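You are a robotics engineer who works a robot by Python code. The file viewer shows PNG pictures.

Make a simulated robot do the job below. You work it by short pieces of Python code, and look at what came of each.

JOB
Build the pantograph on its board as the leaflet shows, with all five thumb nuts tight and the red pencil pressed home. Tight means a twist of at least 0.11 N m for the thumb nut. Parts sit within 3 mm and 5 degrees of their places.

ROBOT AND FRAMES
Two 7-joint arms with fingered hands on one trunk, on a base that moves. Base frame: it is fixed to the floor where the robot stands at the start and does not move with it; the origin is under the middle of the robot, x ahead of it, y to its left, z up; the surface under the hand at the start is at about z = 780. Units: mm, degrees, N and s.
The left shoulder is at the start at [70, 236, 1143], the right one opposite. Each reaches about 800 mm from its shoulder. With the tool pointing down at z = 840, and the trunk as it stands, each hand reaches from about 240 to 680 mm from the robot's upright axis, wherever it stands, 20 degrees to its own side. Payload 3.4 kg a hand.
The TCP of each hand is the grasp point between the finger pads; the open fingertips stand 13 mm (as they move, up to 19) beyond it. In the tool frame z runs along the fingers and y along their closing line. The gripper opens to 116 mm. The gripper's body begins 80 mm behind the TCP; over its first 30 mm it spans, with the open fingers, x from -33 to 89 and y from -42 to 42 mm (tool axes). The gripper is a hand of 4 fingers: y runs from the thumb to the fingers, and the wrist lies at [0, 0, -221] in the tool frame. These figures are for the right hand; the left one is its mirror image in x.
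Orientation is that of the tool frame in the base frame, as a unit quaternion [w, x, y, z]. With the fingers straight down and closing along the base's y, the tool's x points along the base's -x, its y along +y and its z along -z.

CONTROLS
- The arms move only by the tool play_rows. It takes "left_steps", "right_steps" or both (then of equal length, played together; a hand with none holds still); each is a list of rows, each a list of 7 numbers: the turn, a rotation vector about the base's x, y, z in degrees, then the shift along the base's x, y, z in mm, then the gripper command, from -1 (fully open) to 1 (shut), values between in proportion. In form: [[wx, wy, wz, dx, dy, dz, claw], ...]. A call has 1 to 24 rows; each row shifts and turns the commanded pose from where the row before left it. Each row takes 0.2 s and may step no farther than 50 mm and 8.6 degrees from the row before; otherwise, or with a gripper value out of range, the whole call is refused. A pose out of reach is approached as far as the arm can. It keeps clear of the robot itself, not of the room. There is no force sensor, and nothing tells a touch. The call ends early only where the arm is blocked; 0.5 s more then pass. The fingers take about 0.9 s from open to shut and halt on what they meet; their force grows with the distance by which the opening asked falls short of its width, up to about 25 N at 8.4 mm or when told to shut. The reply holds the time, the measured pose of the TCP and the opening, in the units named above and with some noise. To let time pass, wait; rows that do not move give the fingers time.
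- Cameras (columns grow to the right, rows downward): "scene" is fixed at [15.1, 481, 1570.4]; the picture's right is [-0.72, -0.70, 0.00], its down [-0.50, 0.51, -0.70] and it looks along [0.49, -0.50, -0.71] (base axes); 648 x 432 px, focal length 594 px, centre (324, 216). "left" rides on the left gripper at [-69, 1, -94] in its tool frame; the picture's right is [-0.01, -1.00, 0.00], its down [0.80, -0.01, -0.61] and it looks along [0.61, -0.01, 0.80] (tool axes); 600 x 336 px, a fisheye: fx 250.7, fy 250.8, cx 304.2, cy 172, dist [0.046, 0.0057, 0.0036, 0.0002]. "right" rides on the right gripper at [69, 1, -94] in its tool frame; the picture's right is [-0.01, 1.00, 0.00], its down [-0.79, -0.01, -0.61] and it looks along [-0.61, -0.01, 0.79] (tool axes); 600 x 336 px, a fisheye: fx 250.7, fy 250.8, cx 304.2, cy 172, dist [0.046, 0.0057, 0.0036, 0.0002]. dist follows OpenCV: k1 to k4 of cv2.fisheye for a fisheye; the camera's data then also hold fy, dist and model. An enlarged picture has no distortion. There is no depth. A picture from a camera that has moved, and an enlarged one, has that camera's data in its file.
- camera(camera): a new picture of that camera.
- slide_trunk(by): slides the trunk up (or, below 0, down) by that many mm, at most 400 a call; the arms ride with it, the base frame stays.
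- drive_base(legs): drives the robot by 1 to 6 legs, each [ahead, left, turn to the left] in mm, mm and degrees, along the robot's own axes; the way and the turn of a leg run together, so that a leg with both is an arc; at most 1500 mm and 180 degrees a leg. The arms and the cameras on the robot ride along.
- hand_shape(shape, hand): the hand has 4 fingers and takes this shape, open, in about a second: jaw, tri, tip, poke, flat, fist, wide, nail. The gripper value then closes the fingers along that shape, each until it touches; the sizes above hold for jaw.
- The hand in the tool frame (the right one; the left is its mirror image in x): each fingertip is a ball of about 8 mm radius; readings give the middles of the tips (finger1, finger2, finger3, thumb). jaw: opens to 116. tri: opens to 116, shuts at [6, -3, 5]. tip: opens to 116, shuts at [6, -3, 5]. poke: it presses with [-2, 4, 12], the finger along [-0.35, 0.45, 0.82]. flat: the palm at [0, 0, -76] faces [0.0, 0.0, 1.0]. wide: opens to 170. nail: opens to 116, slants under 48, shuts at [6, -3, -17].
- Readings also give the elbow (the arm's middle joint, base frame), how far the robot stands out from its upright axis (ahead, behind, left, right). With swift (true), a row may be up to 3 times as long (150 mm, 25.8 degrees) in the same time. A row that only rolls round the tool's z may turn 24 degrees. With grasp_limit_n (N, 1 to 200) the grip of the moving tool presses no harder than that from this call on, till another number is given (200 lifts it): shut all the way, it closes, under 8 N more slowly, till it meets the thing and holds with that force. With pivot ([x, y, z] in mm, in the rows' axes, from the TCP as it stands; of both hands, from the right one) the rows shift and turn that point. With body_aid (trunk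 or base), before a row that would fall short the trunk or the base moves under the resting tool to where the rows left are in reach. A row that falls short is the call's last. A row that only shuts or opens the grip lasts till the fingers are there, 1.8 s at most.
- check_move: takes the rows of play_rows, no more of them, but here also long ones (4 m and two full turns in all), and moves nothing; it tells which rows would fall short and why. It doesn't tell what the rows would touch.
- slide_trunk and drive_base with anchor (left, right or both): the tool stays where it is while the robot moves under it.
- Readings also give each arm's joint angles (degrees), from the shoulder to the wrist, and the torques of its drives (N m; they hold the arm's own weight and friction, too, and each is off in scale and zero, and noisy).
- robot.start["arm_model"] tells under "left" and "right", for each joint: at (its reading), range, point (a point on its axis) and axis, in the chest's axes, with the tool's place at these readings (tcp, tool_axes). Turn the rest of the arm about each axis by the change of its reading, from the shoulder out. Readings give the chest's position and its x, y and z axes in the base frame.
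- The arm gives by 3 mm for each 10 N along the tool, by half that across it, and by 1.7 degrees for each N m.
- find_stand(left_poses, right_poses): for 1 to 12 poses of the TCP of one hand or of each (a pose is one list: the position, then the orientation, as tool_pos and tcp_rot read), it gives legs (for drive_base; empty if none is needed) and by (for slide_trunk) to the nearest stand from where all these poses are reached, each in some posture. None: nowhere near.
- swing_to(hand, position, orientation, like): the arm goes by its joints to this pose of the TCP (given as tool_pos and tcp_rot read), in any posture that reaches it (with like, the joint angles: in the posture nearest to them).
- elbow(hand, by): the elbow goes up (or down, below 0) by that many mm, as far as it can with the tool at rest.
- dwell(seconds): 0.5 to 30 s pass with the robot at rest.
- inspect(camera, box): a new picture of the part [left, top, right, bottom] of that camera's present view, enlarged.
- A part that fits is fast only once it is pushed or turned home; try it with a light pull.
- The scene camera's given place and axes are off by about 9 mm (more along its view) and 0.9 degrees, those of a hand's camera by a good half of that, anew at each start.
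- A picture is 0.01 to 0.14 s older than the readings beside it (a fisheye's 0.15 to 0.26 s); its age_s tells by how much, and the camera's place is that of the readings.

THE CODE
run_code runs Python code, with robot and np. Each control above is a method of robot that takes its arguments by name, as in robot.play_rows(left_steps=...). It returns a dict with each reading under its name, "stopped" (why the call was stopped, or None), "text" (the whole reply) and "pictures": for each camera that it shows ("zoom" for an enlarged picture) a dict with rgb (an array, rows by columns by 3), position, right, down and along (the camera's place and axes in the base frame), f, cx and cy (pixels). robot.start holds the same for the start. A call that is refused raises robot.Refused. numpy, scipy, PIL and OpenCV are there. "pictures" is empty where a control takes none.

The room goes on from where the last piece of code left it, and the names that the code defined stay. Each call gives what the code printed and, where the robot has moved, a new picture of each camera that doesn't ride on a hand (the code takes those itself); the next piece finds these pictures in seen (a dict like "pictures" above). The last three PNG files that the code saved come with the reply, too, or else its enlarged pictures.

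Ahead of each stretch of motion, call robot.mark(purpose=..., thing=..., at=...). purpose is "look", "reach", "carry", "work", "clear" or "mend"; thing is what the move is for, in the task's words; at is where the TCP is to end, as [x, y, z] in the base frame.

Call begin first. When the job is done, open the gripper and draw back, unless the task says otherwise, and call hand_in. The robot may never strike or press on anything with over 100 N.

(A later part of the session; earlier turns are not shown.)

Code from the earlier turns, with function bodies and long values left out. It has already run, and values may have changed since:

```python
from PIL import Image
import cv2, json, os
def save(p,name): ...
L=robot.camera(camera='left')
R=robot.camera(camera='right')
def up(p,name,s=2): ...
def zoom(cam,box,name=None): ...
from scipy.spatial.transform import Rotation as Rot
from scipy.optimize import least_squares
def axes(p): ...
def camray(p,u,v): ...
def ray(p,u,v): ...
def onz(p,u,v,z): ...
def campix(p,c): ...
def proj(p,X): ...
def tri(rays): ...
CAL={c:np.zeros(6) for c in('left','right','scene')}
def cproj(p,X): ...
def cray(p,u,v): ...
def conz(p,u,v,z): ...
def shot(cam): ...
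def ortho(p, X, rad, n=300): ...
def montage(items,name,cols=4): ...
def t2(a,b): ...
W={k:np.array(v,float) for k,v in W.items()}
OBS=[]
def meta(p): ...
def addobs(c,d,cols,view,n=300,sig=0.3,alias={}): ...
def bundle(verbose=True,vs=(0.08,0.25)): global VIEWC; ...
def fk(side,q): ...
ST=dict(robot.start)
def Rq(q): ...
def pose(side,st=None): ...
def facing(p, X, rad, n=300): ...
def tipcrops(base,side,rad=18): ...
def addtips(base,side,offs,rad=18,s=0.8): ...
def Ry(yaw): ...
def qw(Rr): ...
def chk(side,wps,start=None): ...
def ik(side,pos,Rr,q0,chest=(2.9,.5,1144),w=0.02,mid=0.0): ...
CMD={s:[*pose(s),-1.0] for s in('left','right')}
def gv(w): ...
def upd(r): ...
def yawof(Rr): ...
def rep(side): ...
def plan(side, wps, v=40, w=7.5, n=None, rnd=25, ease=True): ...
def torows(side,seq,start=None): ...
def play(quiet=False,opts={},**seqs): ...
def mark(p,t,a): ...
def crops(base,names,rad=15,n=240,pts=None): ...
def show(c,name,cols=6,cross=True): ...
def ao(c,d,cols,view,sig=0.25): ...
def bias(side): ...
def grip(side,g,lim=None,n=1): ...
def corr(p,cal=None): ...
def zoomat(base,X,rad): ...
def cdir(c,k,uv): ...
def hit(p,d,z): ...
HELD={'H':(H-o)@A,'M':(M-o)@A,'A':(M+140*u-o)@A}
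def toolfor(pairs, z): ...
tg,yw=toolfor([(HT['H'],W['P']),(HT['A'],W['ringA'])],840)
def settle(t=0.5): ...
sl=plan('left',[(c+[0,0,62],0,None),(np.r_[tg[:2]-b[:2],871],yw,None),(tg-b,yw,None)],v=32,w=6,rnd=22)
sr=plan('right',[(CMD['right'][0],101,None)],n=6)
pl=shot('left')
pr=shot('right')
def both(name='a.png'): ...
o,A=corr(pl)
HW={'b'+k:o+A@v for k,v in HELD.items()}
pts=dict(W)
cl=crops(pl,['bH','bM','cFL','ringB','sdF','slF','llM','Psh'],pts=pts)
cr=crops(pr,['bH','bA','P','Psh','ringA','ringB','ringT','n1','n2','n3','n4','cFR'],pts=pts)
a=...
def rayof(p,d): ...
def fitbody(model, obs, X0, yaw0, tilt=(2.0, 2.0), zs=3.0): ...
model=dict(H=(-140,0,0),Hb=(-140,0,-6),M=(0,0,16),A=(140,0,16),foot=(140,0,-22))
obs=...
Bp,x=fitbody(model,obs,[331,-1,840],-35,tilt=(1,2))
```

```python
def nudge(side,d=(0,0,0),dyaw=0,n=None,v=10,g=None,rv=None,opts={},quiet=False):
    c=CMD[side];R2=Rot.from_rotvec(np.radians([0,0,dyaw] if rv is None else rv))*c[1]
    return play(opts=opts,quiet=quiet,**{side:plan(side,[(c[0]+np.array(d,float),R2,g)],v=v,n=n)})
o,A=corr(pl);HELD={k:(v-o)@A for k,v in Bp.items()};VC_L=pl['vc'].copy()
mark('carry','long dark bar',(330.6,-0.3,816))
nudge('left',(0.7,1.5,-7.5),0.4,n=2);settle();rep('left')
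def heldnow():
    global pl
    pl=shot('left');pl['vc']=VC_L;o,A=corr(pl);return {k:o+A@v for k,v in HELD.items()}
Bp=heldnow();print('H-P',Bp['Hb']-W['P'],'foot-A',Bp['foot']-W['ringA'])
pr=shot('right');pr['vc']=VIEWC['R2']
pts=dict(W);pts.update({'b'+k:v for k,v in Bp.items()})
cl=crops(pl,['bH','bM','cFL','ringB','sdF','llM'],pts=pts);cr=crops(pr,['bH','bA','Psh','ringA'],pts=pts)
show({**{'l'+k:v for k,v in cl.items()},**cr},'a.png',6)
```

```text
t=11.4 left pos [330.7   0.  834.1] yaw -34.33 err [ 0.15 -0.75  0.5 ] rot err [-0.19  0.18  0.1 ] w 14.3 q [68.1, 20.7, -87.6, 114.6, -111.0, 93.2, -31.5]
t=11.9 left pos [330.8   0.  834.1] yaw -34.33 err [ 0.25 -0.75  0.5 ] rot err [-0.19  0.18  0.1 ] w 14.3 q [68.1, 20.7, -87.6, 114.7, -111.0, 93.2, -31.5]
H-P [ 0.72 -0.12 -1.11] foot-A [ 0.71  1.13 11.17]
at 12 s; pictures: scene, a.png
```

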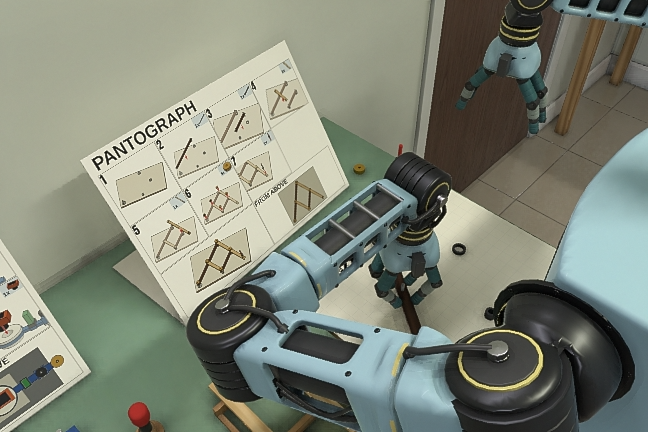

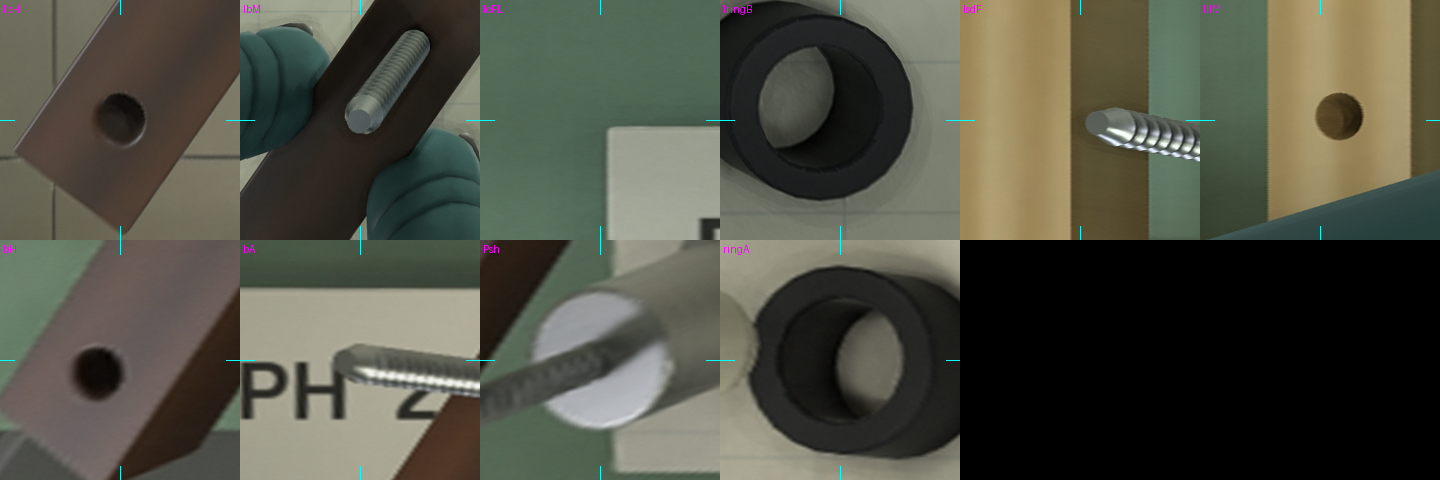

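```python
t,Rr=pose('left');print(t,pl['position'],Rr.inv().apply(pl['position']-t),(Rr.inv().as_matrix()@axes(pl)).round(4).tolist())
for v in('L0','L1','L2','L3'):
    p=[o['p'] for o in OBS if o['view']==v][0];print(v,p['position'],[round(float(x),4) for x in p['along']],p['age_s'])
def localize(p,obs,vs=(0.2,1.2)):
    # obs: (world point, camera dir, sigma)
    def f(x):
        o,A=corr(p,CAL[p['cam']]+x);r=[]
        for X,d,s in obs:
            d=A@d;e=X-o;r+=list((e-d*(e@d))/s)
        return np.r_[r,x[:3]/vs[0],x[3:]/vs[1]]
    s=least_squares(f,np.zeros(6));p['vc']=s.x;print('view',s.x,'res',np.linalg.norm(s.fun[:-6].reshape(-1,3),axis=1)*[o[2] for o in obs]);return s.x
def loc(p,c,d,s=0.15): return localize(p,[(W[k],cdir(c,k,uv),s) for k,uv in d.items()])
loc(pl,cl,dict(cFL=(607,126),ringB=(820,107),sdF=(1099,123),llM=(1339,116)))
obs=[('H',rayof(pl,cdir(cl,'bH',(121,119))),.15),('M',rayof(pl,cdir(cl,'bM',(361,121))),.15),('H',rayof(pr,cdir(cr,'bH',(98,373))),.2),('A',rayof(pr,cdir(cr,'bA',(345,361))),.2)]
Bp,x=fitbody(model,obs,[331,-1,832],-35,tilt=(1,2))
print('H-P',Bp['Hb']-W['P'],'foot-A',Bp['foot']-W['ringA'])
```

```text
[330.8   0.  834.1] [388.  -37.6 926.8] [-68.37   0.8  -92.75] [[-0.0088, 0.796, 0.6053], [-1.0, -0.0079, -0.0042], [0.0014, -0.6053, 0.796]]
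L0 [ 556.   248.6 1125.2] [-0.6073, -0.0057, -0.7945] 0.222
L1 [425.5 250.  978.3] [-0.6076, -0.0058, -0.7942] 0.235
L2 [423.1 252.3 901.5] [-0.6079, -0.0044, -0.794] 0.225
L3 [386.5 -40.5 936.3] [-0.5045, 0.3439, -0.7919] 0.248
view [ 0.09  0.03  0.09  0.9   0.24 -0.89] res [0.03 0.02 0.06 0.03]
body [332.71  -0.4  832.11   0.22  -0.53 -34.97] res [0.05 0.1  0.06 0.15]
H-P [ 0.48 -0.69  0.47] foot-A [ 0.16  0.08 13.14]
at 12 s; pictures: none, as the robot has not moved
```

```python
c=CMD['left'];R2=Rot.from_euler('z',-0.12,degrees=True)*c[1]
s=plan('left',[(c[0]+[-0.3,0.5,-1.0],R2,None)],n=1)
CM=CMD['left'];CMD['left']=s[-1];s+=plan('left',[(c[0]+[-0.3,0.5,-17.3],R2,None)],n=5);CMD['left']=CM
play(left=s);settle();rep('left')
pl=shot('left');pr=shot('right');pr['vc']=VIEWC['R2']
def zz(items,name='c.png'):
    ims=[]
    for p,X,rad in items:
        a=np.asarray(zoomat(p,X,rad)['rgb']).astype(np.uint8)
        if p['cam']=='right': a=a[::-1,::-1]
        ims.append(cv2.resize(a,(int(a.shape[1]*500/a.shape[0]),500),interpolation=cv2.INTER_AREA))
    Image.fromarray(np.hstack(ims)).save(name)
zz([(pr,W['Psh'],22),(pr,W['ringA']+[0,0,10],25),(pl,W['Psh'],30)])
```

```text
t=13.5 left pos [330.3  -0.8 815.7] yaw -34.33 err [ 0.05 -2.05 -0.6 ] rot err [-0.11  0.03  0.22] w 14.2 q [66.7, 20.8, -89.4, 113.8, -113.3, 91.5, -31.8]
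t=14.0 left pos [330.3  -0.8 815.6] yaw -34.33 err [ 0.05 -2.05 -0.7 ] rot err [-0.11  0.03  0.22] w 14.2 q [66.7, 20.7, -89.4, 113.8, -113.3, 91.5, -31.8]
at 14 s; pictures: scene, c.png
```

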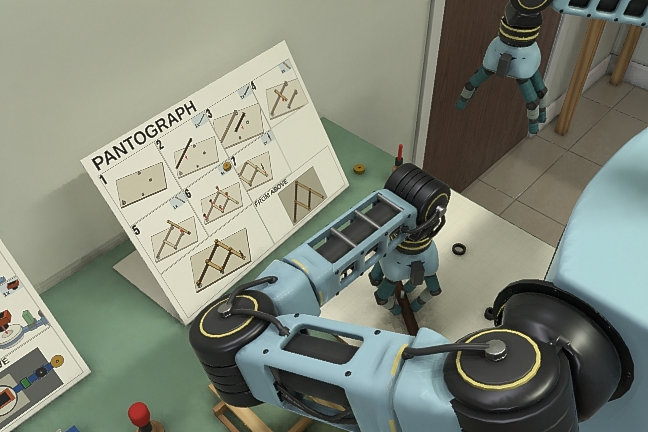

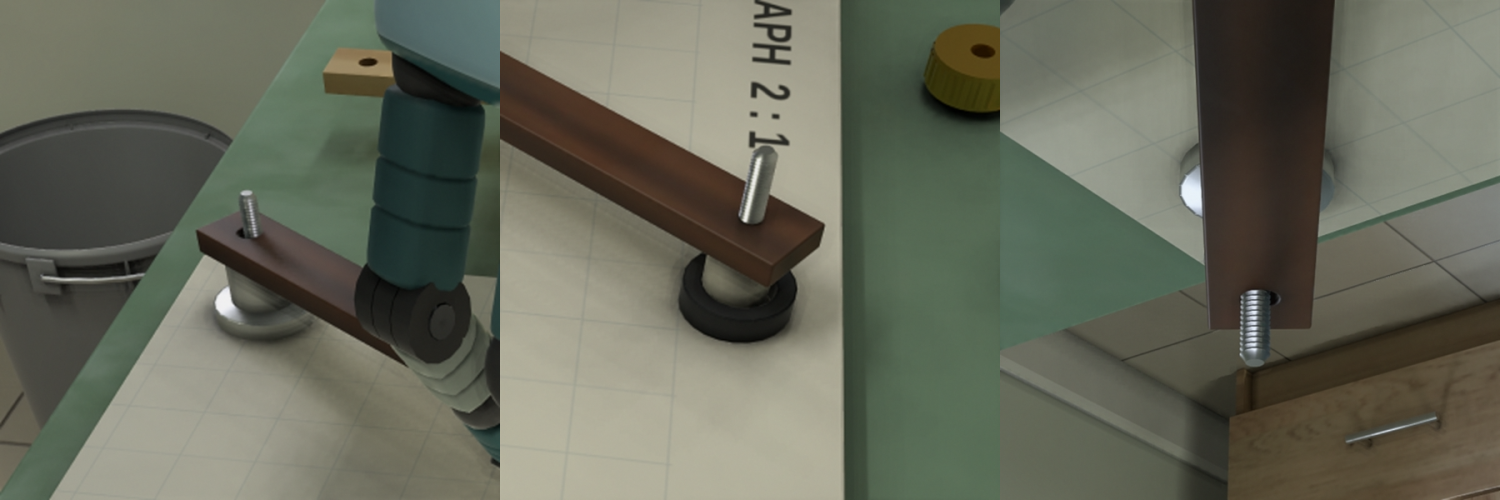

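```python
mark('clear','long dark bar',CMD['left'][0]+[0,0,45])
c=CMD['left']
play(left=[[c[0],c[1],gv(30)]],quiet=True)
s1=plan('left',[(c[0]+[0,0,32],None,None)],n=2)
bR=np.array([1.7,-1.4,-1.0])
tg=np.array([355.2,159.5,808.3])
play(left=s1,quiet=True) if False else None
sl=plan('left',[(c[0]+[0,0,48],None,None),(np.r_[tg[:2]-bR[:2],862],0,gv(29)),(tg-bR,0,gv(29))],v=32,w=7,rnd=20)
print(np.array([s[0] for s in sl]))
mark('reach','short dark bar',tg)
play(left=sl)
r=grip('left',1.0,14);print(ST['left_fingertips'])
pl=shot('left');pr=shot('right');both()
```

```text
[[330.25   1.25 831.71]
 [330.41   2.37 858.32]
 [334.    26.97 863.93]
 [338.44  57.47 863.49]
 [342.88  87.98 863.05]
 [347.32 118.48 862.61]
 [351.75 148.89 862.08]
 [353.5  160.9  843.21]
 [353.5  160.9  820.09]
 [353.5  160.9  809.3 ]]
t=17.4 left pos [351.1 158.5 810.3] yaw -0.11 err [-2.4 -2.4  1. ] rot err [ 0.23  0.   -0.11] w 29.9 q [61.3, 53.7, -82.9, 126.6, -113.3, 87.2, -17.6]
t=18.9 left pos [351.2 158.7 809.9] yaw -0.11 err [-2.3 -2.2  0.6] rot err [ 0.23  0.   -0.11] w 15.0 q [61.3, 53.8, -82.9, 126.6, -113.3, 87.1, -17.7]
[[-18.7, 13.7, 4.6], [19.3, 14.8, 4.2], [19.9, -13.7, 4.0], [-19.2, -15.1, 4.0]]
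at 19 s; pictures: scene, a.png
```

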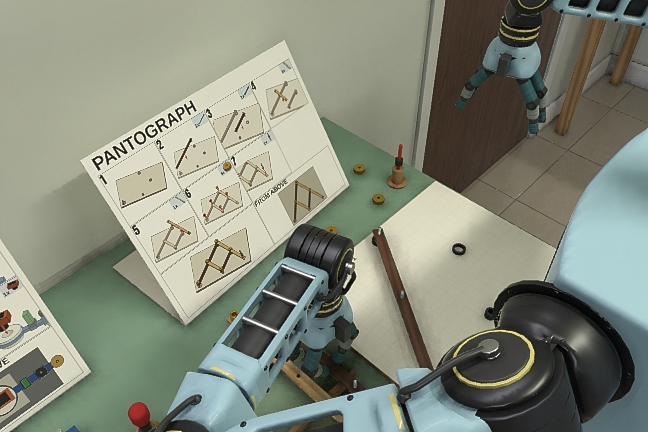

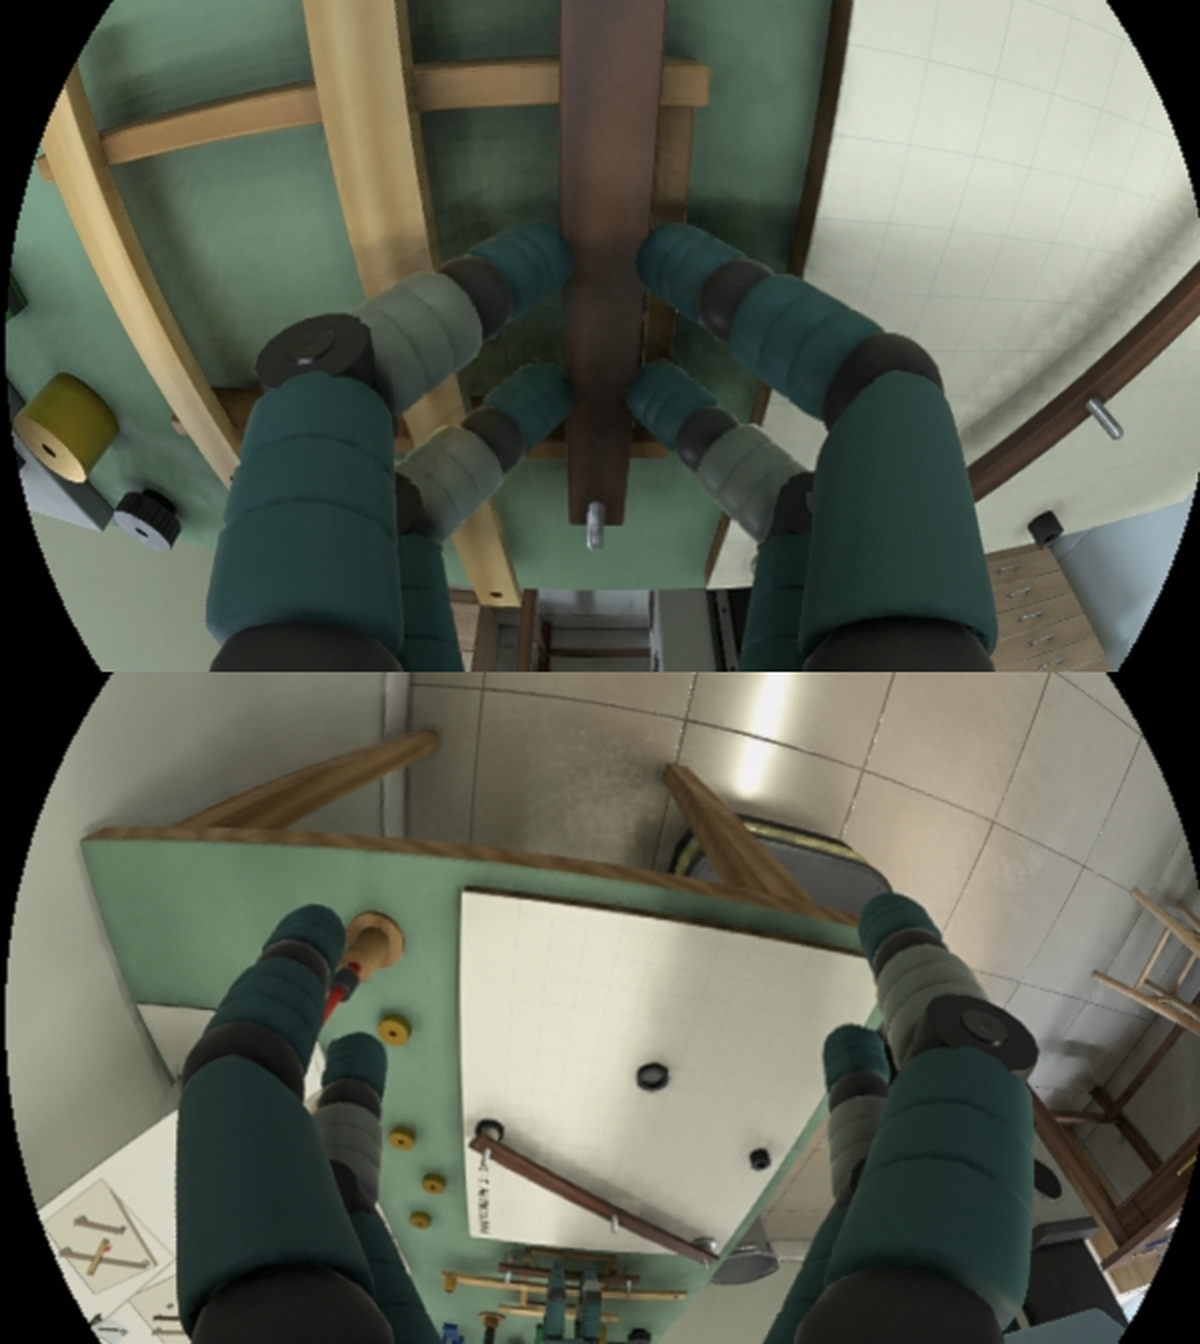

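```python
pr['vc']=VIEWC['R2'];ps=shot('scene')
zz([(pr,np.array([351,155,805.]),35),(ps,np.array([351,160,805.]),35),(pl,np.array([351,160,805.]),30)])
W['M']=np.array([332.5,-0.5,830.4]);W['A']=np.array([447.2,-81,830.4])
cl=crops(pl,['sdF','sdN','llH','M','ringT']);cr=crops(pr,['sdF','sdN','M','A','P']);cs=crops(ps,['M','A','sdN','ringB'])
show(cl,'a.png',5);show({**cr,**{'s'+k:v for k,v in cs.items()}},'b.png',5)
```

```text
at 19 s; pictures: c.png, a.png, b.png
```

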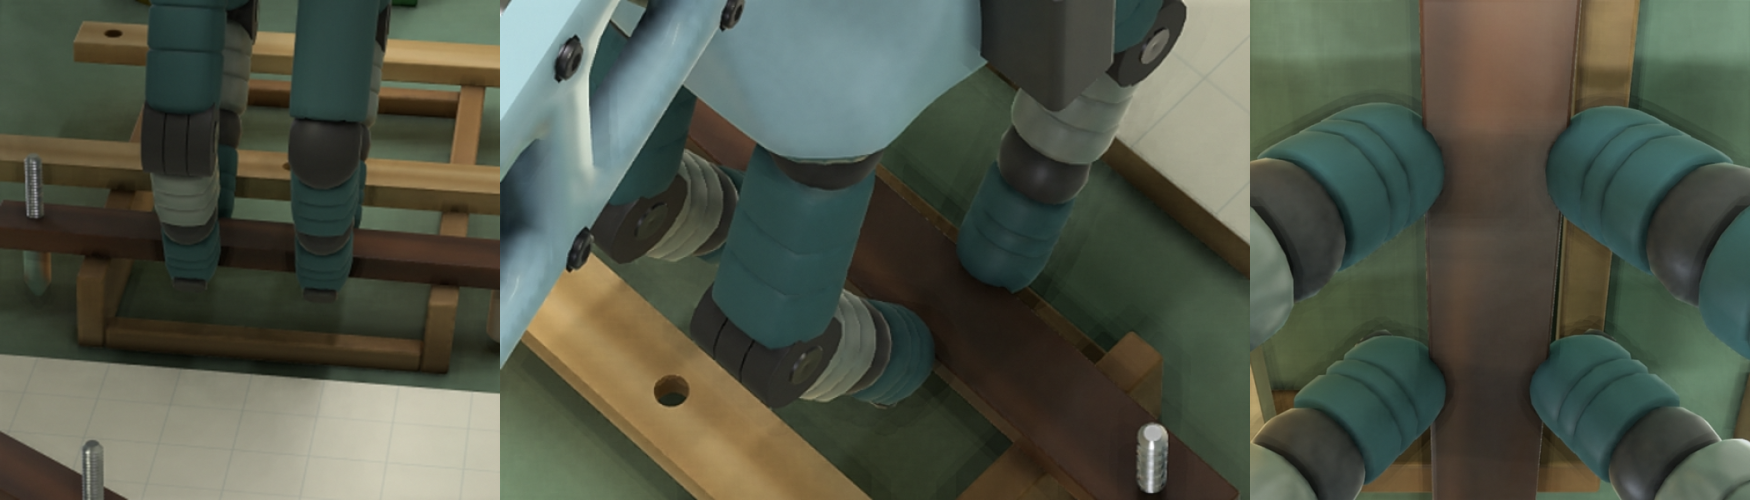

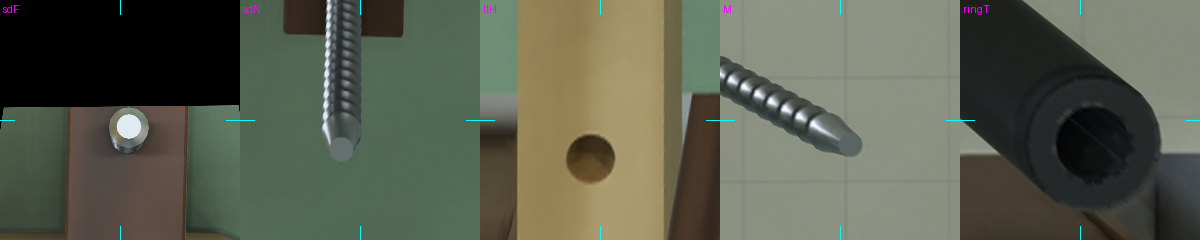

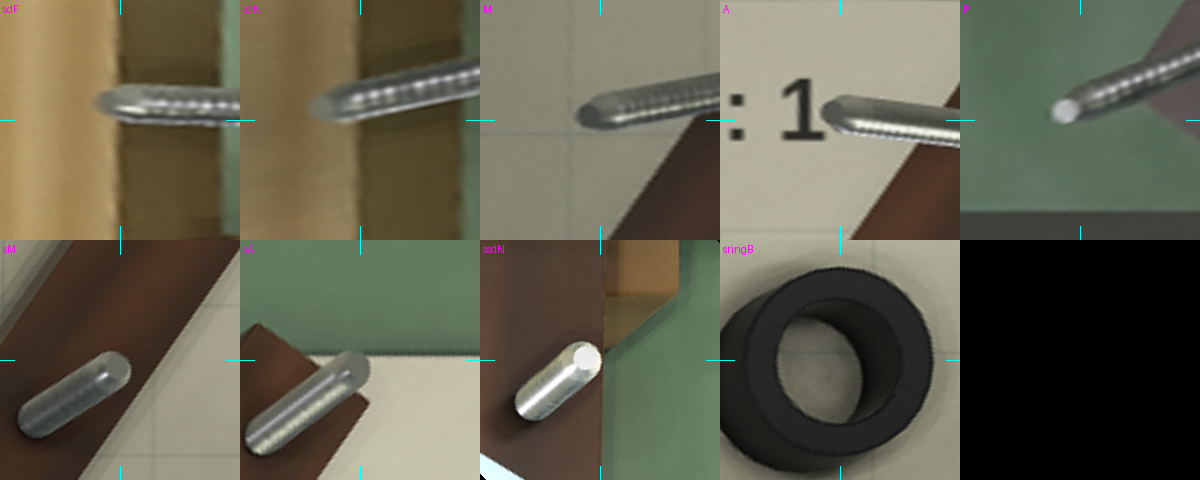

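```python
cr2=crops(pr,['ringB','ringT','n2','n4','cFR']);show(cr2,'a.png',5)
ao(cl,dict(llH=(591,158),M=(851,145),ringT=(1094,144)),5,'L4',sig=0.2)
ao(cr,dict(M=(591,117),A=(833,111),P=(1065,111)),5,'R3',sig=0.2)
cs_=dict(cs)
for k,uv in dict(M=(116,367),A=(356,367),ringB=(839,361)).items():
    OBS.append(dict(p=meta(cs[k][0]),name=k,d=cdir(cs,k,uv),view='S',sig=0.25))
```

```text
at 19 s; pictures: a.png
```

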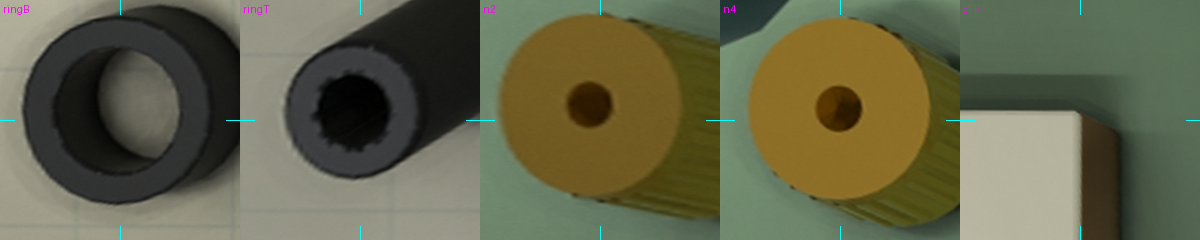

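```python
ao(cr2,dict(ringB=(116,110),ringT=(353,111),n2=(590,105),n4=(839,108.5),cFR=(1081,111)),5,'R3',sig=0.2)
bundle(['P','M','A','ringA','ringB','ringT'],vs=(0.15,0.9))
for k,v in VIEWC.items():print(k,v)
pl['vc']=VIEWC['L4'];pr['vc']=VIEWC['R3']
msd=dict(N=(-70,0,16),F=(70,0,16),tip=(-70,0,-22),foot=(70,0,-22))
obs=[('F',rayof(pl,cdir(cl,'sdF',(129,126))),.15),('N',rayof(pl,cdir(cl,'sdN',(342,149))),.15),('F',rayof(pr,cdir(cr,'sdF',(107,102))),.3),('N',rayof(pr,cdir(cr,'sdN',(321,108))),.3),('N',rayof(ps,cdir(cs,'sdN',(586,358))),.3)]
Bp,x=fitbody(msd,obs,[355,160,806.4],0,tilt=(1,1),zs=1)
o,A=corr(pl);o0,A0=corr(pl,CAL['left']);HELD={k:(v-o)@A for k,v in Bp.items()}
# camera pose in the tool frame from the data sheet, corrected
def camtool(side):
    sg=-1 if side=='left' else 1
    P_=[];A_=[]
    for p,t,Rr in CT[side]:
        P_.append(Rr.inv().apply(p['position']-t));A_.append(Rr.inv()*Rot.from_matrix(axes(p)))
    A=Rot.concatenate(A_).mean().as_matrix();o=np.mean(P_,0);c=CAL[side]
    return o+A@c[3:],A@Rot.from_rotvec(np.radians(c[:3])).as_matrix()
CT={s:[(meta(robot.start['pictures'][s]) if s in robot.start['pictures'] else meta((L if s=='left' else R)['pictures'][s]),*pose(s,robot.start))] for s in('left','right')}
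CT['left'].append((meta(pl),*pose('left')));CT['right'].append((meta(pr),*pose('right')))
for s in CT:
    for p,t,Rr in CT[s]: print(s,Rr.inv().apply(p['position']-t))
oc,Ac=camtool('left');HT={k:oc+Ac@v for k,v in HELD.items()};print(HT)
```

```text
left [ 0.19  0.54  0.25  0.17 -2.    6.74] +- [0.1  0.1  0.1  0.5  0.42 0.61]
right [ 0.75 -0.09  0.55  1.78  0.6   6.54] +- [0.08 0.1  0.1  0.49 0.4  0.63]
scene [ 0.19 -0.51  0.67 -5.43 -2.43 -2.49] +- [0.07 0.09 0.08 1.62 1.34 1.5 ]
rms 0.08910969090287102 worst [('S', 'ringT', 0.59), ('S', 'A', 0.22), ('L0', 'Psh', 0.21), ('R0', 'P', 0.2), ('S', 'M', 0.17), ('L0', 'P', 0.14)]
P [217.42  80.37 824.53] [0.61 0.56 0.67]
M [331.47  -0.28 830.38] [0.5  0.51 0.64]
A [446.69 -80.69 830.35] [0.48 0.51 0.65]
ringA [447.47 -80.79 798.37] [0.47 0.47 0.63]
ringB [ 332.54 -161.29  798.37] [0.49 0.47 0.63]
ringT [217.49 -80.69 804.34] [0.56 0.53 0.67]
L0 [ 0.02 -0.01  0.02 -0.33 -0.03 -0.36]
L1 [-0.07 -0.05  0.04 -0.14  0.5   0.6 ]
L2 [-0.02  0.02 -0.01  0.67  1.3  -0.8 ]
L3 [ 0.03  0.05 -0.03  0.13 -0.81  0.21]
L4 [ 0.07  0.1   0.04  0.1  -1.21  0.27]
R0 [ 0.06  0.05  0.    0.44 -0.34 -0.57]
R1 [ 0.04  0.    0.06 -0.55 -0.23 -0.35]
R1b [ 0.02 -0.03  0.04 -0.13 -0.37 -0.55]
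R2 [-0.05 -0.1   0.02 -0.33  0.07  0.46]
R3 [ 0.05  0.01 -0.03  0.25  0.59  0.76]
body [355.13 160.86 806.79  -0.     0.02  -1.26] res [0.13 0.06 0.22 0.29 0.38]
left [-68.61   0.16 -93.84]
left [-68.69   2.82 -95.69]
right [ 69.59   0.94 -94.56]
right [ 70.96   0.76 -93.72]
{'N': array([ 66.9 ,   2.67, -12.95]), 'F': array([-73.06,  -0.38, -12.88]), 'tip': array([66.93,  2.54, 25.05]), 'foot': array([-73.04,  -0.5 ,  25.12])}
at 19 s; pictures: none, as the robot has not moved
```

```python
tg,yw=toolfor([(HT['tip'],W['ringT']),(HT['foot'],W['ringB'])],834);print(tg,yw)
b=np.array([-0.5,-1.5,0]);c=CMD['left'][0]
sl=plan('left',[(c+[0,0,62],0,None),(np.r_[tg[:2]-b[:2],871],yw,None),(tg-b,yw,None)],v=32,w=6,rnd=20)
print(np.array([s[0] for s in sl]))
ck=robot.check_move(left_steps=torows('left',sl))['text'];print(ck)
if ck.startswith('every'):
    mark('carry','short dark bar',tg)
    play(left=sl);settle();rep('left')
    pl=shot('left');pr=shot('right');both()
```

```text
[ 271.9  -120.14  834.  ] -33.77104264987963
[[ 353.5   160.9   824.9 ]
 [ 353.5   160.9   852.99]
 [ 349.89  148.46  871.22]
 [ 341.21  118.55  871.25]
 [ 332.52   88.58  871.22]
 [ 323.83   58.61  871.19]
 [ 315.13   28.64  871.16]
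 [ 306.44   -1.33  871.13]
 [ 297.74  -31.3   871.09]
 [ 289.05  -61.27  871.06]
 [ 280.35  -91.24  871.03]
 [ 272.91 -116.9   866.51]
 [ 272.4  -118.64  844.92]
 [ 272.4  -118.64  834.  ]]
every row is in reach
left fingertips at the last pose, as now bent (base frame): [[295.0, -119.0, 829.0], [264.0, -97.0, 830.0], [248.0, -121.0, 830.0], [279.0, -143.0, 830.0]]
t=22.3 left pos [ 271.8 -120.3  834.6] yaw -33.97 err [-0.6  -1.66  0.6 ] rot err [ 0.03  0.11 -0.2 ] w 15.0 q [68.4, -5.6, -91.6, 99.6, -111.2, 94.0, -19.2]
t=22.8 left pos [ 271.9 -120.3  834.6] yaw -33.97 err [-0.5  -1.66  0.6 ] rot err [ 0.03  0.11 -0.2 ] w 14.3 q [68.4, -5.6, -91.6, 99.5, -111.1, 94.0, -19.2]
at 23 s; pictures: scene, a.png
```

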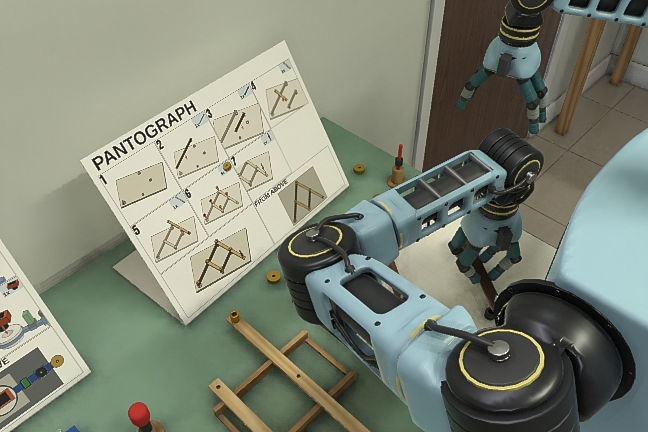

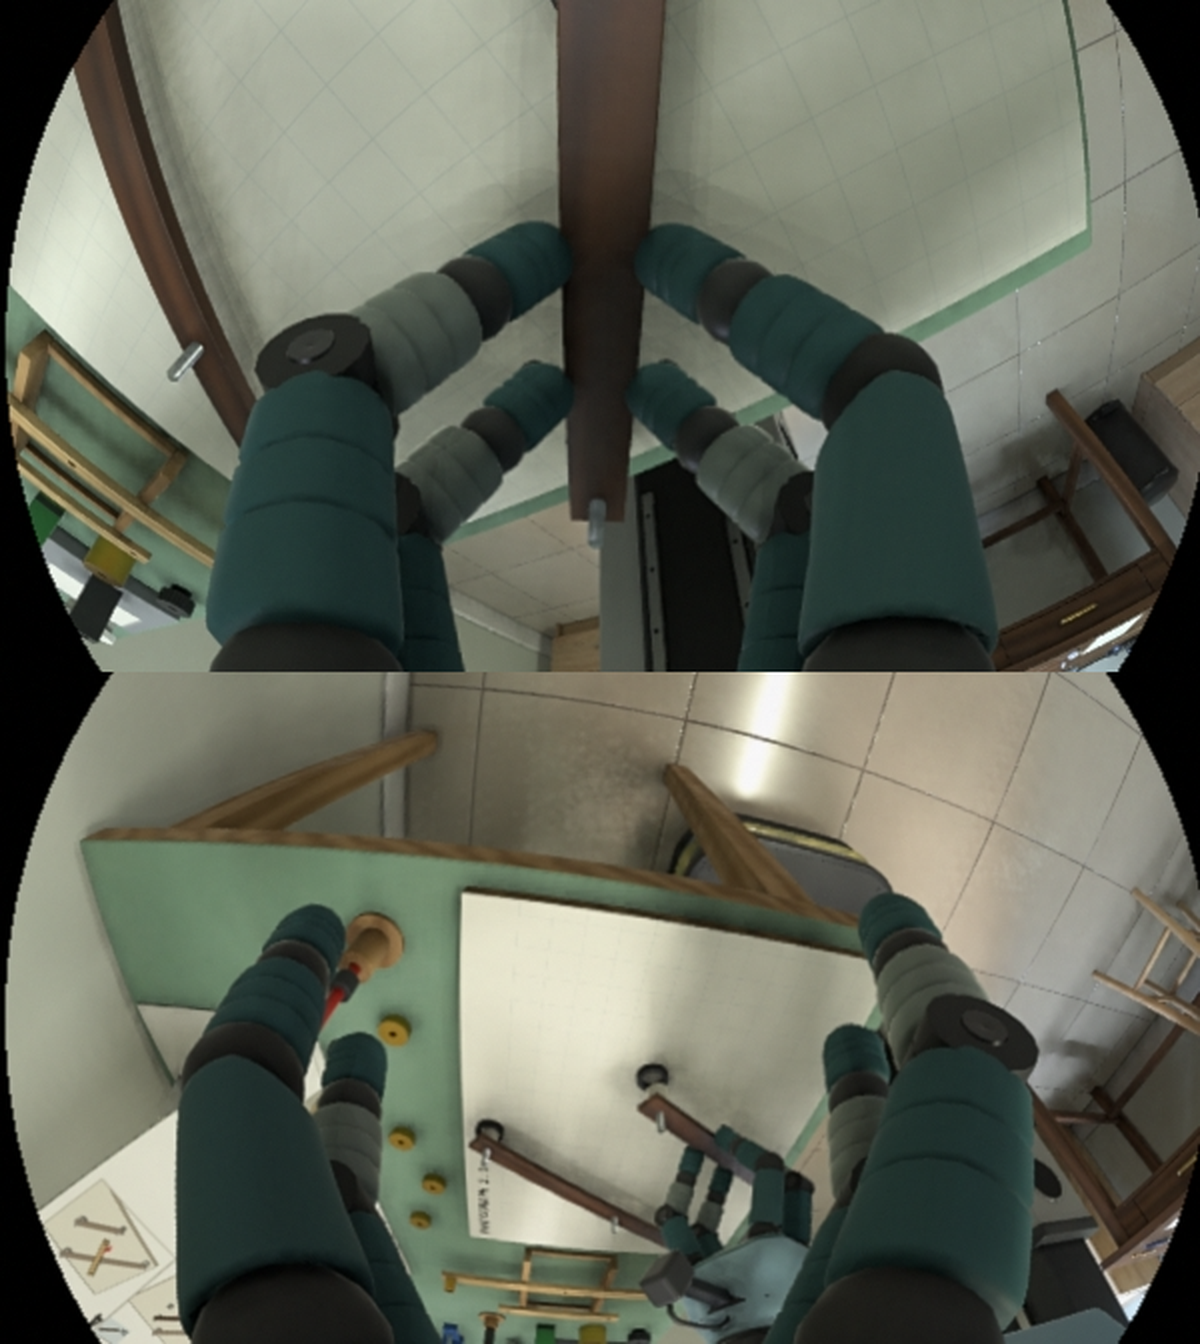

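```python
ps=shot('scene')
def heldpts():
    o,A=corr(pl);pts=dict(W);pts.update({'b'+k:o+A@v for k,v in HELD.items()});return pts
W['cNR']=np.array([189.4,-280.2,792.0])
pts=heldpts()
cl=crops(pl,['bN','bF','M','llM','llH','cNR'],pts=pts);cr=crops(pr,['bF','ringB','M','A','n4','cFR'],pts=pts);cs=crops(ps,['bN','bF','ringT','btip'],pts=pts)
show({**cl,**{'r'+k:v for k,v in cr.items()},**{'s'+k:v for k,v in cs.items()}},'a.png',6)
zz([(ps,W['ringT']+[0,0,12],25),(pr,W['ringB']+[0,0,15],25),(pr,W['ringT']+[0,0,12],25)])
```

```text
at 23 s; pictures: a.png, c.png
```

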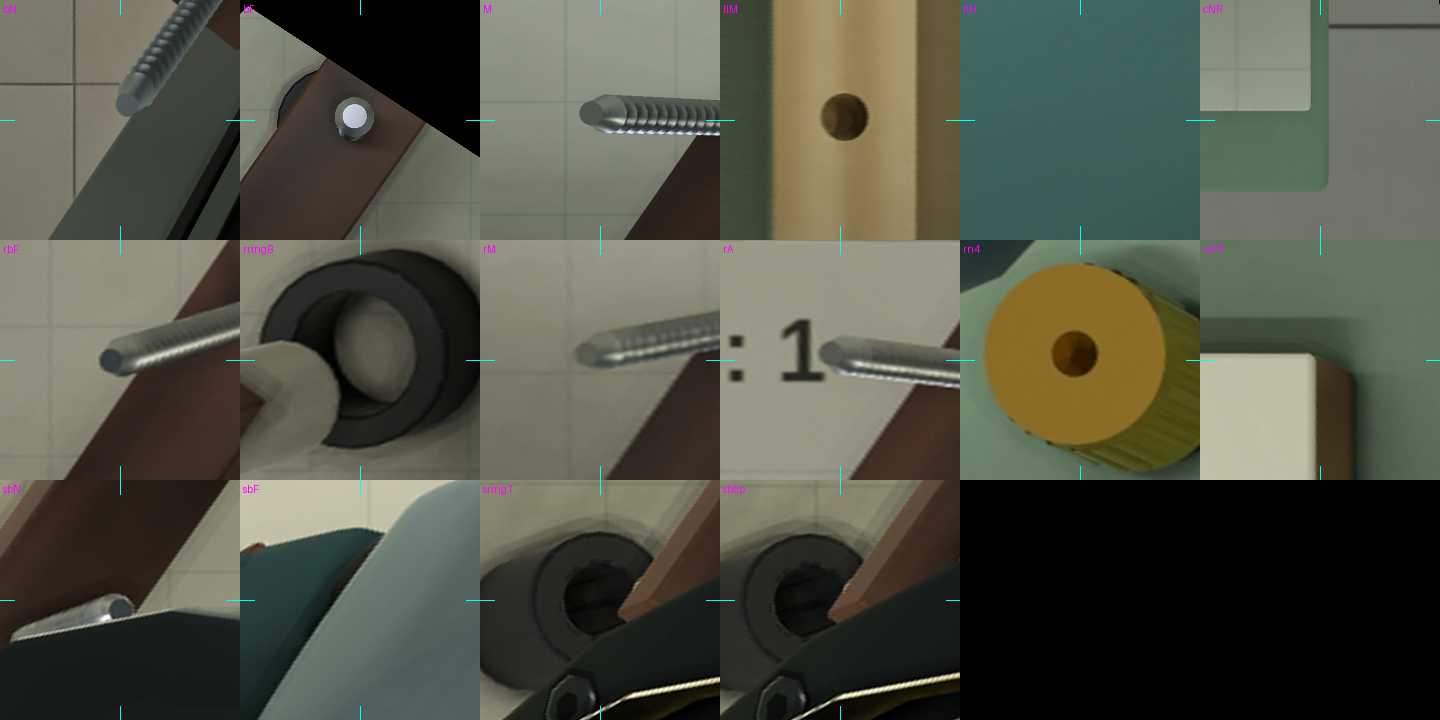

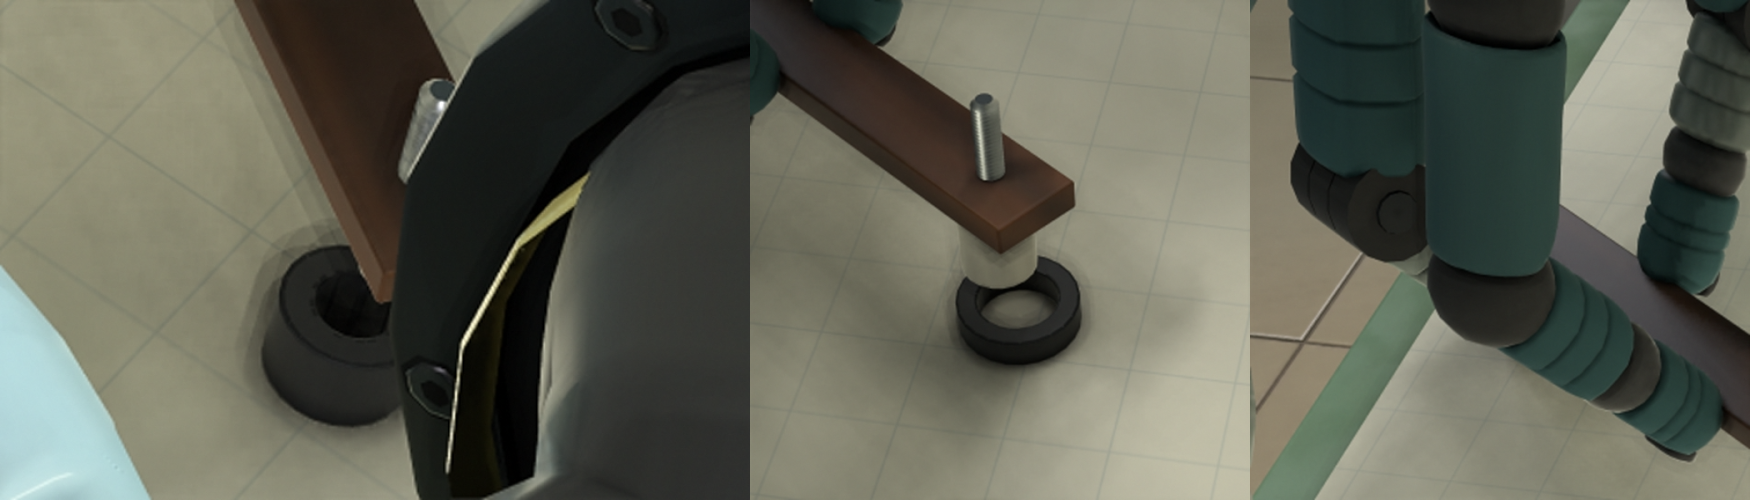

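```python
W['cNR']=W['cNL']+W['cFR']-W['cFL'];print(W['cNR'])
loc(pl,cl,dict(M=(591,113),llM=(845,117),cNR=(1311,111)))
loc(pr,cr,dict(ringB=(354,354),M=(588,354),A=(831,353),n4=(1074.5,354),cFR=(1316,353)))
msd.update(Fb=(70,0,0),Nb=(-70,0,0))
obs=[('F',rayof(pl,cdir(cl,'bF',(354.5,116))),.15),('N',rayof(pl,cdir(cl,'bN',(127,104))),.15),('F',rayof(pr,cdir(cr,'bF',(111,360.5))),.2),('N',rayof(ps,cdir(cs,'bN',(119,609))),.4)]
Bp,x=fitbody(msd,obs,[275,-121,831],-35,tilt=(1.5,2),zs=3)
print('tip-T',Bp['tip']-W['ringT'],'foot-B',Bp['foot']-W['ringB'])
# check the roll on the foot and the stud's base in the right camera
z=zoomat(pr,W['ringB']+[0,0,20],25);a=np.asarray(z['rgb']).astype(np.uint8).copy()
def drawcirc(a,p,X,r,col=(0,255,0)):
    th=np.linspace(0,2*np.pi,25);uv=cproj(p,X+np.c_[r*np.cos(th),r*np.sin(th),0*th])-0.5
    cv2.polylines(a,[np.round(uv*16).astype(np.int32)],True,col,1,cv2.LINE_AA,4)
for X,r in[(Bp['foot'],7),(Bp['F'],1.5),(Bp['Fb'],2.5),(W['ringB'],8)]: drawcirc(a,z,X,r)
Image.fromarray(a[::-1,::-1]).resize((1000,1000),Image.LANCZOS).save('a.png')
```

```text
[ 189.41 -280.56  792.07]
view [-0.06 -0.09  0.01  2.1  -0.05 -0.25] res [0.08 0.06 0.02]
view [ 0.1   0.02 -0.01  0.77  0.16 -0.13] res [0.03 0.08 0.07 0.14 0.11]
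body [ 273.62 -122.6   830.46    0.     -0.7   -34.94] res [0.08 0.06 0.17 0.45]
tip-T [-1.03 -1.98  3.26] foot-B [-1.33 -1.56 10.94]
at 23 s; pictures: a.png
```

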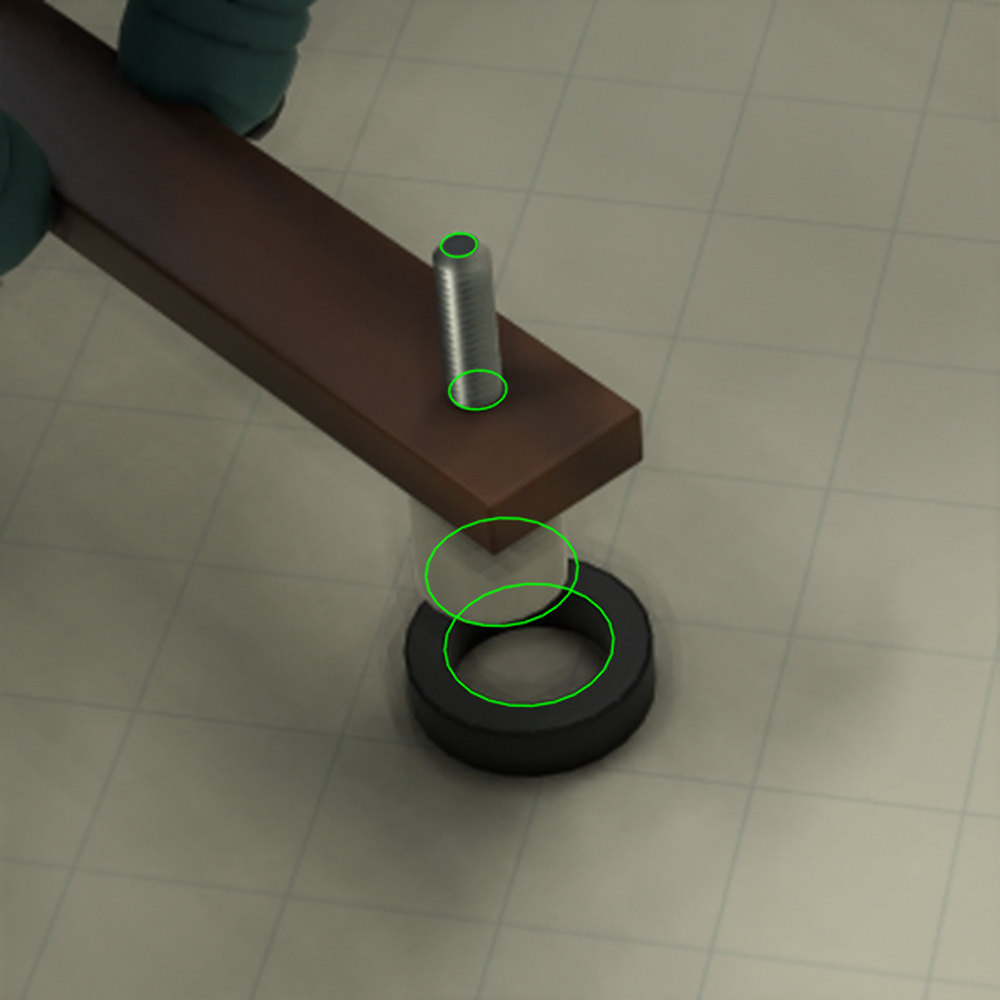

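```python
def flipray(z,u,v,S=1000):
    n=z['rgb'].shape[0];return cray(z,n-u*n/S,n-v*n/S)
obs2=obs+[('foot',flipray(z,490,572),.2),('Fb',flipray(z,476,389),.2)]
Bp,x=fitbody(msd,obs2,[275,-121,831],-35,tilt=(3,2),zs=3)
print('tip-T',Bp['tip']-W['ringT'],'foot-B',Bp['foot']-W['ringB'])
```

```text
body [ 273.35 -122.95  830.61   -1.59   -0.79  -34.94] res [0.09 0.04 0.3  0.44 0.4  0.21]
tip-T [-1.62 -2.85  3.31] foot-B [-1.91 -2.42 11.22]
at 23 s; pictures: none, as the robot has not moved
```

```python
def seqs(side,parts):
    # parts: list of (wps, kwargs) planned one after the other
    keep=CMD[side];out=[]
    for wps,kw in parts:
        s=plan(side,wps,**kw);out+=s;CMD[side]=s[-1]
    CMD[side]=keep;return out
c=CMD['left'];d=np.array([1.8,2.8,0])
mark('carry','short dark bar',pose('left')[0]+d+[0,0,-16.5])
s=seqs('left',[([(c[0]+d+[0,0,-1],None,None)],dict(n=1)),([(c[0]+d+[0,0,-16.5],None,None)],dict(n=5))])
play(left=s);settle();rep('left')
pl=shot('left');pr=shot('right');ps=shot('scene')
zz([(ps,W['ringT']+[0,0,12],25),(pr,W['ringB']+[0,0,10],25),(pr,W['ringT']+[0,0,12],25)])
```

```text
t=24.3 left pos [ 272.6 -119.7  818. ] yaw -33.97 err [-1.6  -3.86  0.5 ] rot err [ 0.03  0.11 -0.2 ] w 14.3 q [67.4, -4.9, -93.4, 98.8, -112.4, 92.1, -20.0]
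t=24.8 left pos [ 272.6 -119.7  817.9] yaw -33.97 err [-1.6  -3.86  0.4 ] rot err [ 0.03  0.11 -0.2 ] w 14.3 q [67.4, -4.9, -93.4, 98.8, -112.4, 92.1, -20.0]
at 25 s; pictures: scene, c.png
```

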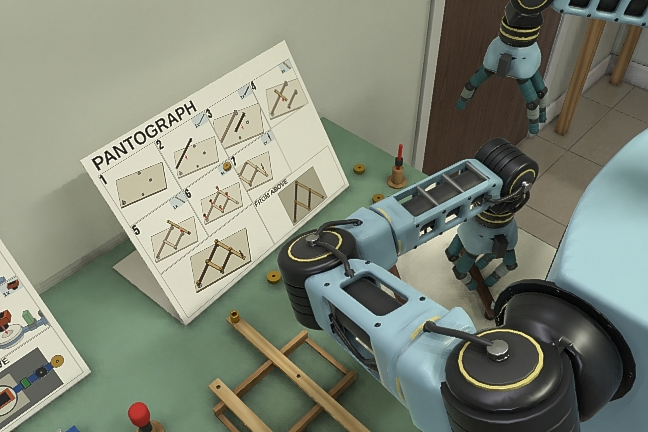

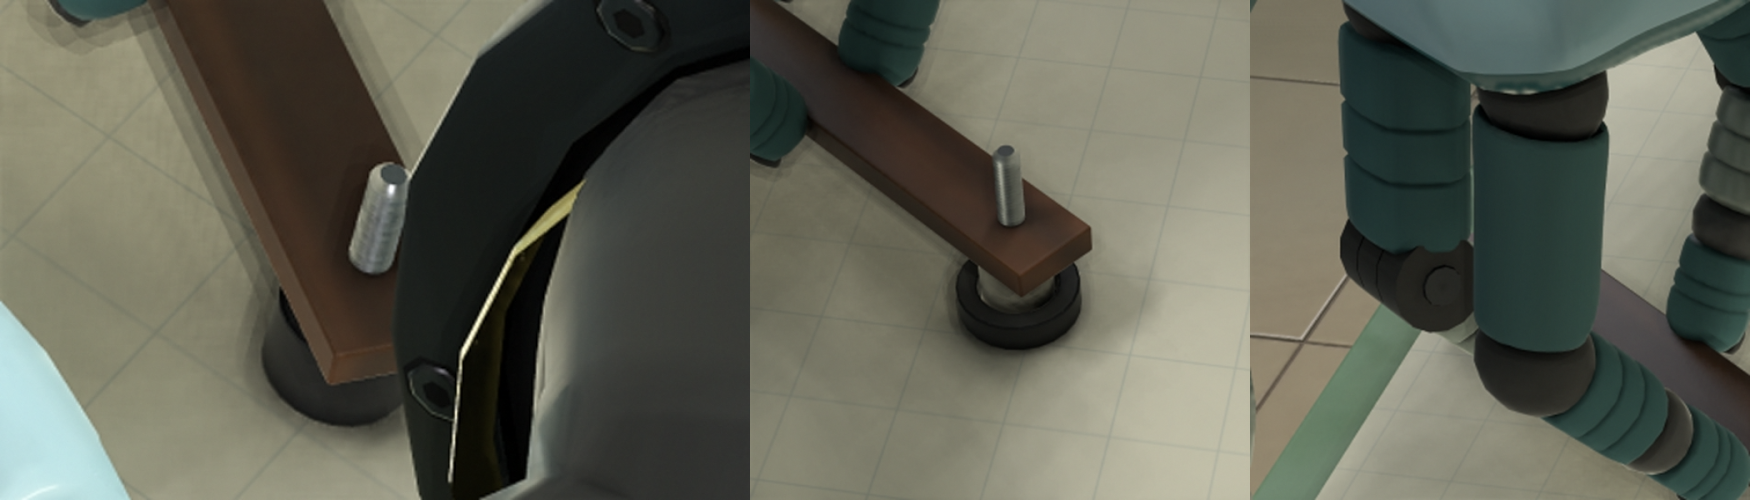

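```python
pts=heldpts()
cl=crops(pl,['bN','bF','M','llM','cNR'],pts=pts);cr=crops(pr,['bF','M','A','n4','cFR'],pts=pts);cs=crops(ps,['bN'],pts=pts)
show({**cl,**{'r'+k:v for k,v in cr.items()},**{'s'+k:v for k,v in cs.items()}},'a.png',6)
t,Rr=pose('left');print(Rr.inv().apply(pl['position']-t),pl['position'])
```

```text
[-69.56   2.56 -95.23] [ 331.9 -156.5  913. ]
at 25 s; pictures: a.png
```

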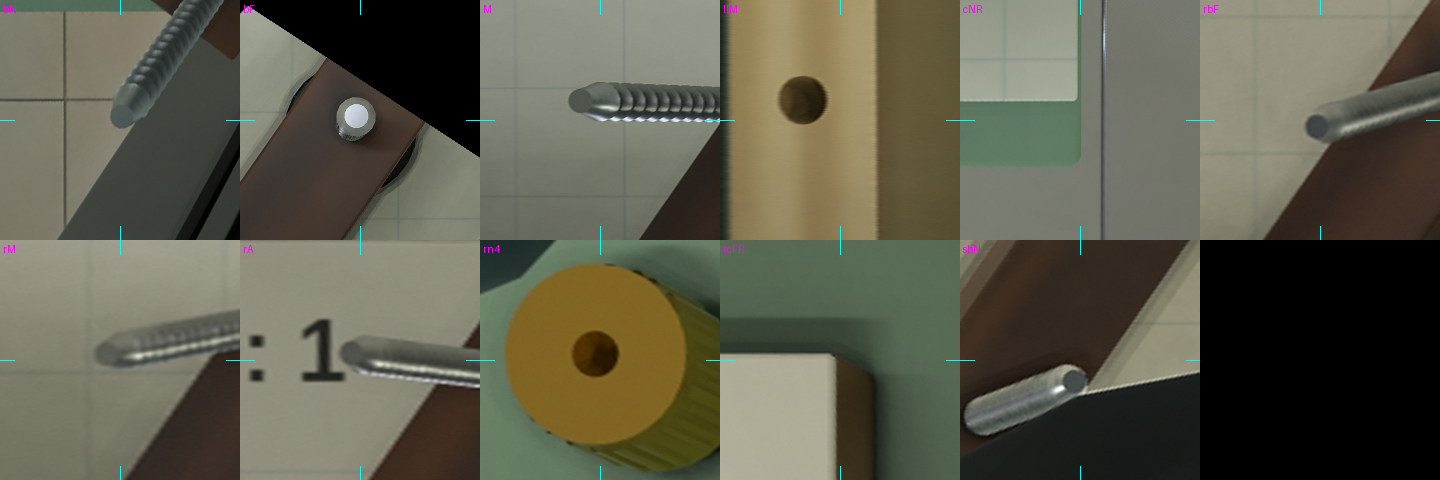

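```python
loc(pl,cl,dict(M=(580,101),llM=(803,100),cNR=(1078,101)))
loc(pr,cr,dict(M=(108,354),A=(351,353),n4=(595,354),cFR=(836,353)))
obs=[('F',rayof(pl,cdir(cl,'bF',(356,115.5))),.15),('N',rayof(pl,cdir(cl,'bN',(122,117))),.15),('F',rayof(pr,cdir(cr,'bF',(1318,127))),.2),('N',rayof(ps,cdir(cs,'bN',(1075,381))),.4)]
Bp,x=fitbody(msd,obs,[275,-121,815],-35,tilt=(1.5,2),zs=3)
print(Bp['N'],Bp['F'],'N-T',Bp['N']-W['ringT'],'F-B',Bp['F']-W['ringB'])
```

```text
view [-0.1   0.07  0.11  1.67  0.82  1.53] res [0.05 0.02 0.02]
view [ 0.08 -0.   -0.03  0.85 -0.03 -0.  ] res [0.07 0.08 0.13 0.12]
body [ 275.11 -120.35  814.62   -0.      0.08  -34.86] res [0.06 0.06 0.12 0.5 ]
[217.69 -80.34 830.72] [ 332.56 -160.37  830.53] N-T [ 0.2   0.34 26.38] F-B [ 0.02  0.92 32.16]
at 25 s; pictures: none, as the robot has not moved
```

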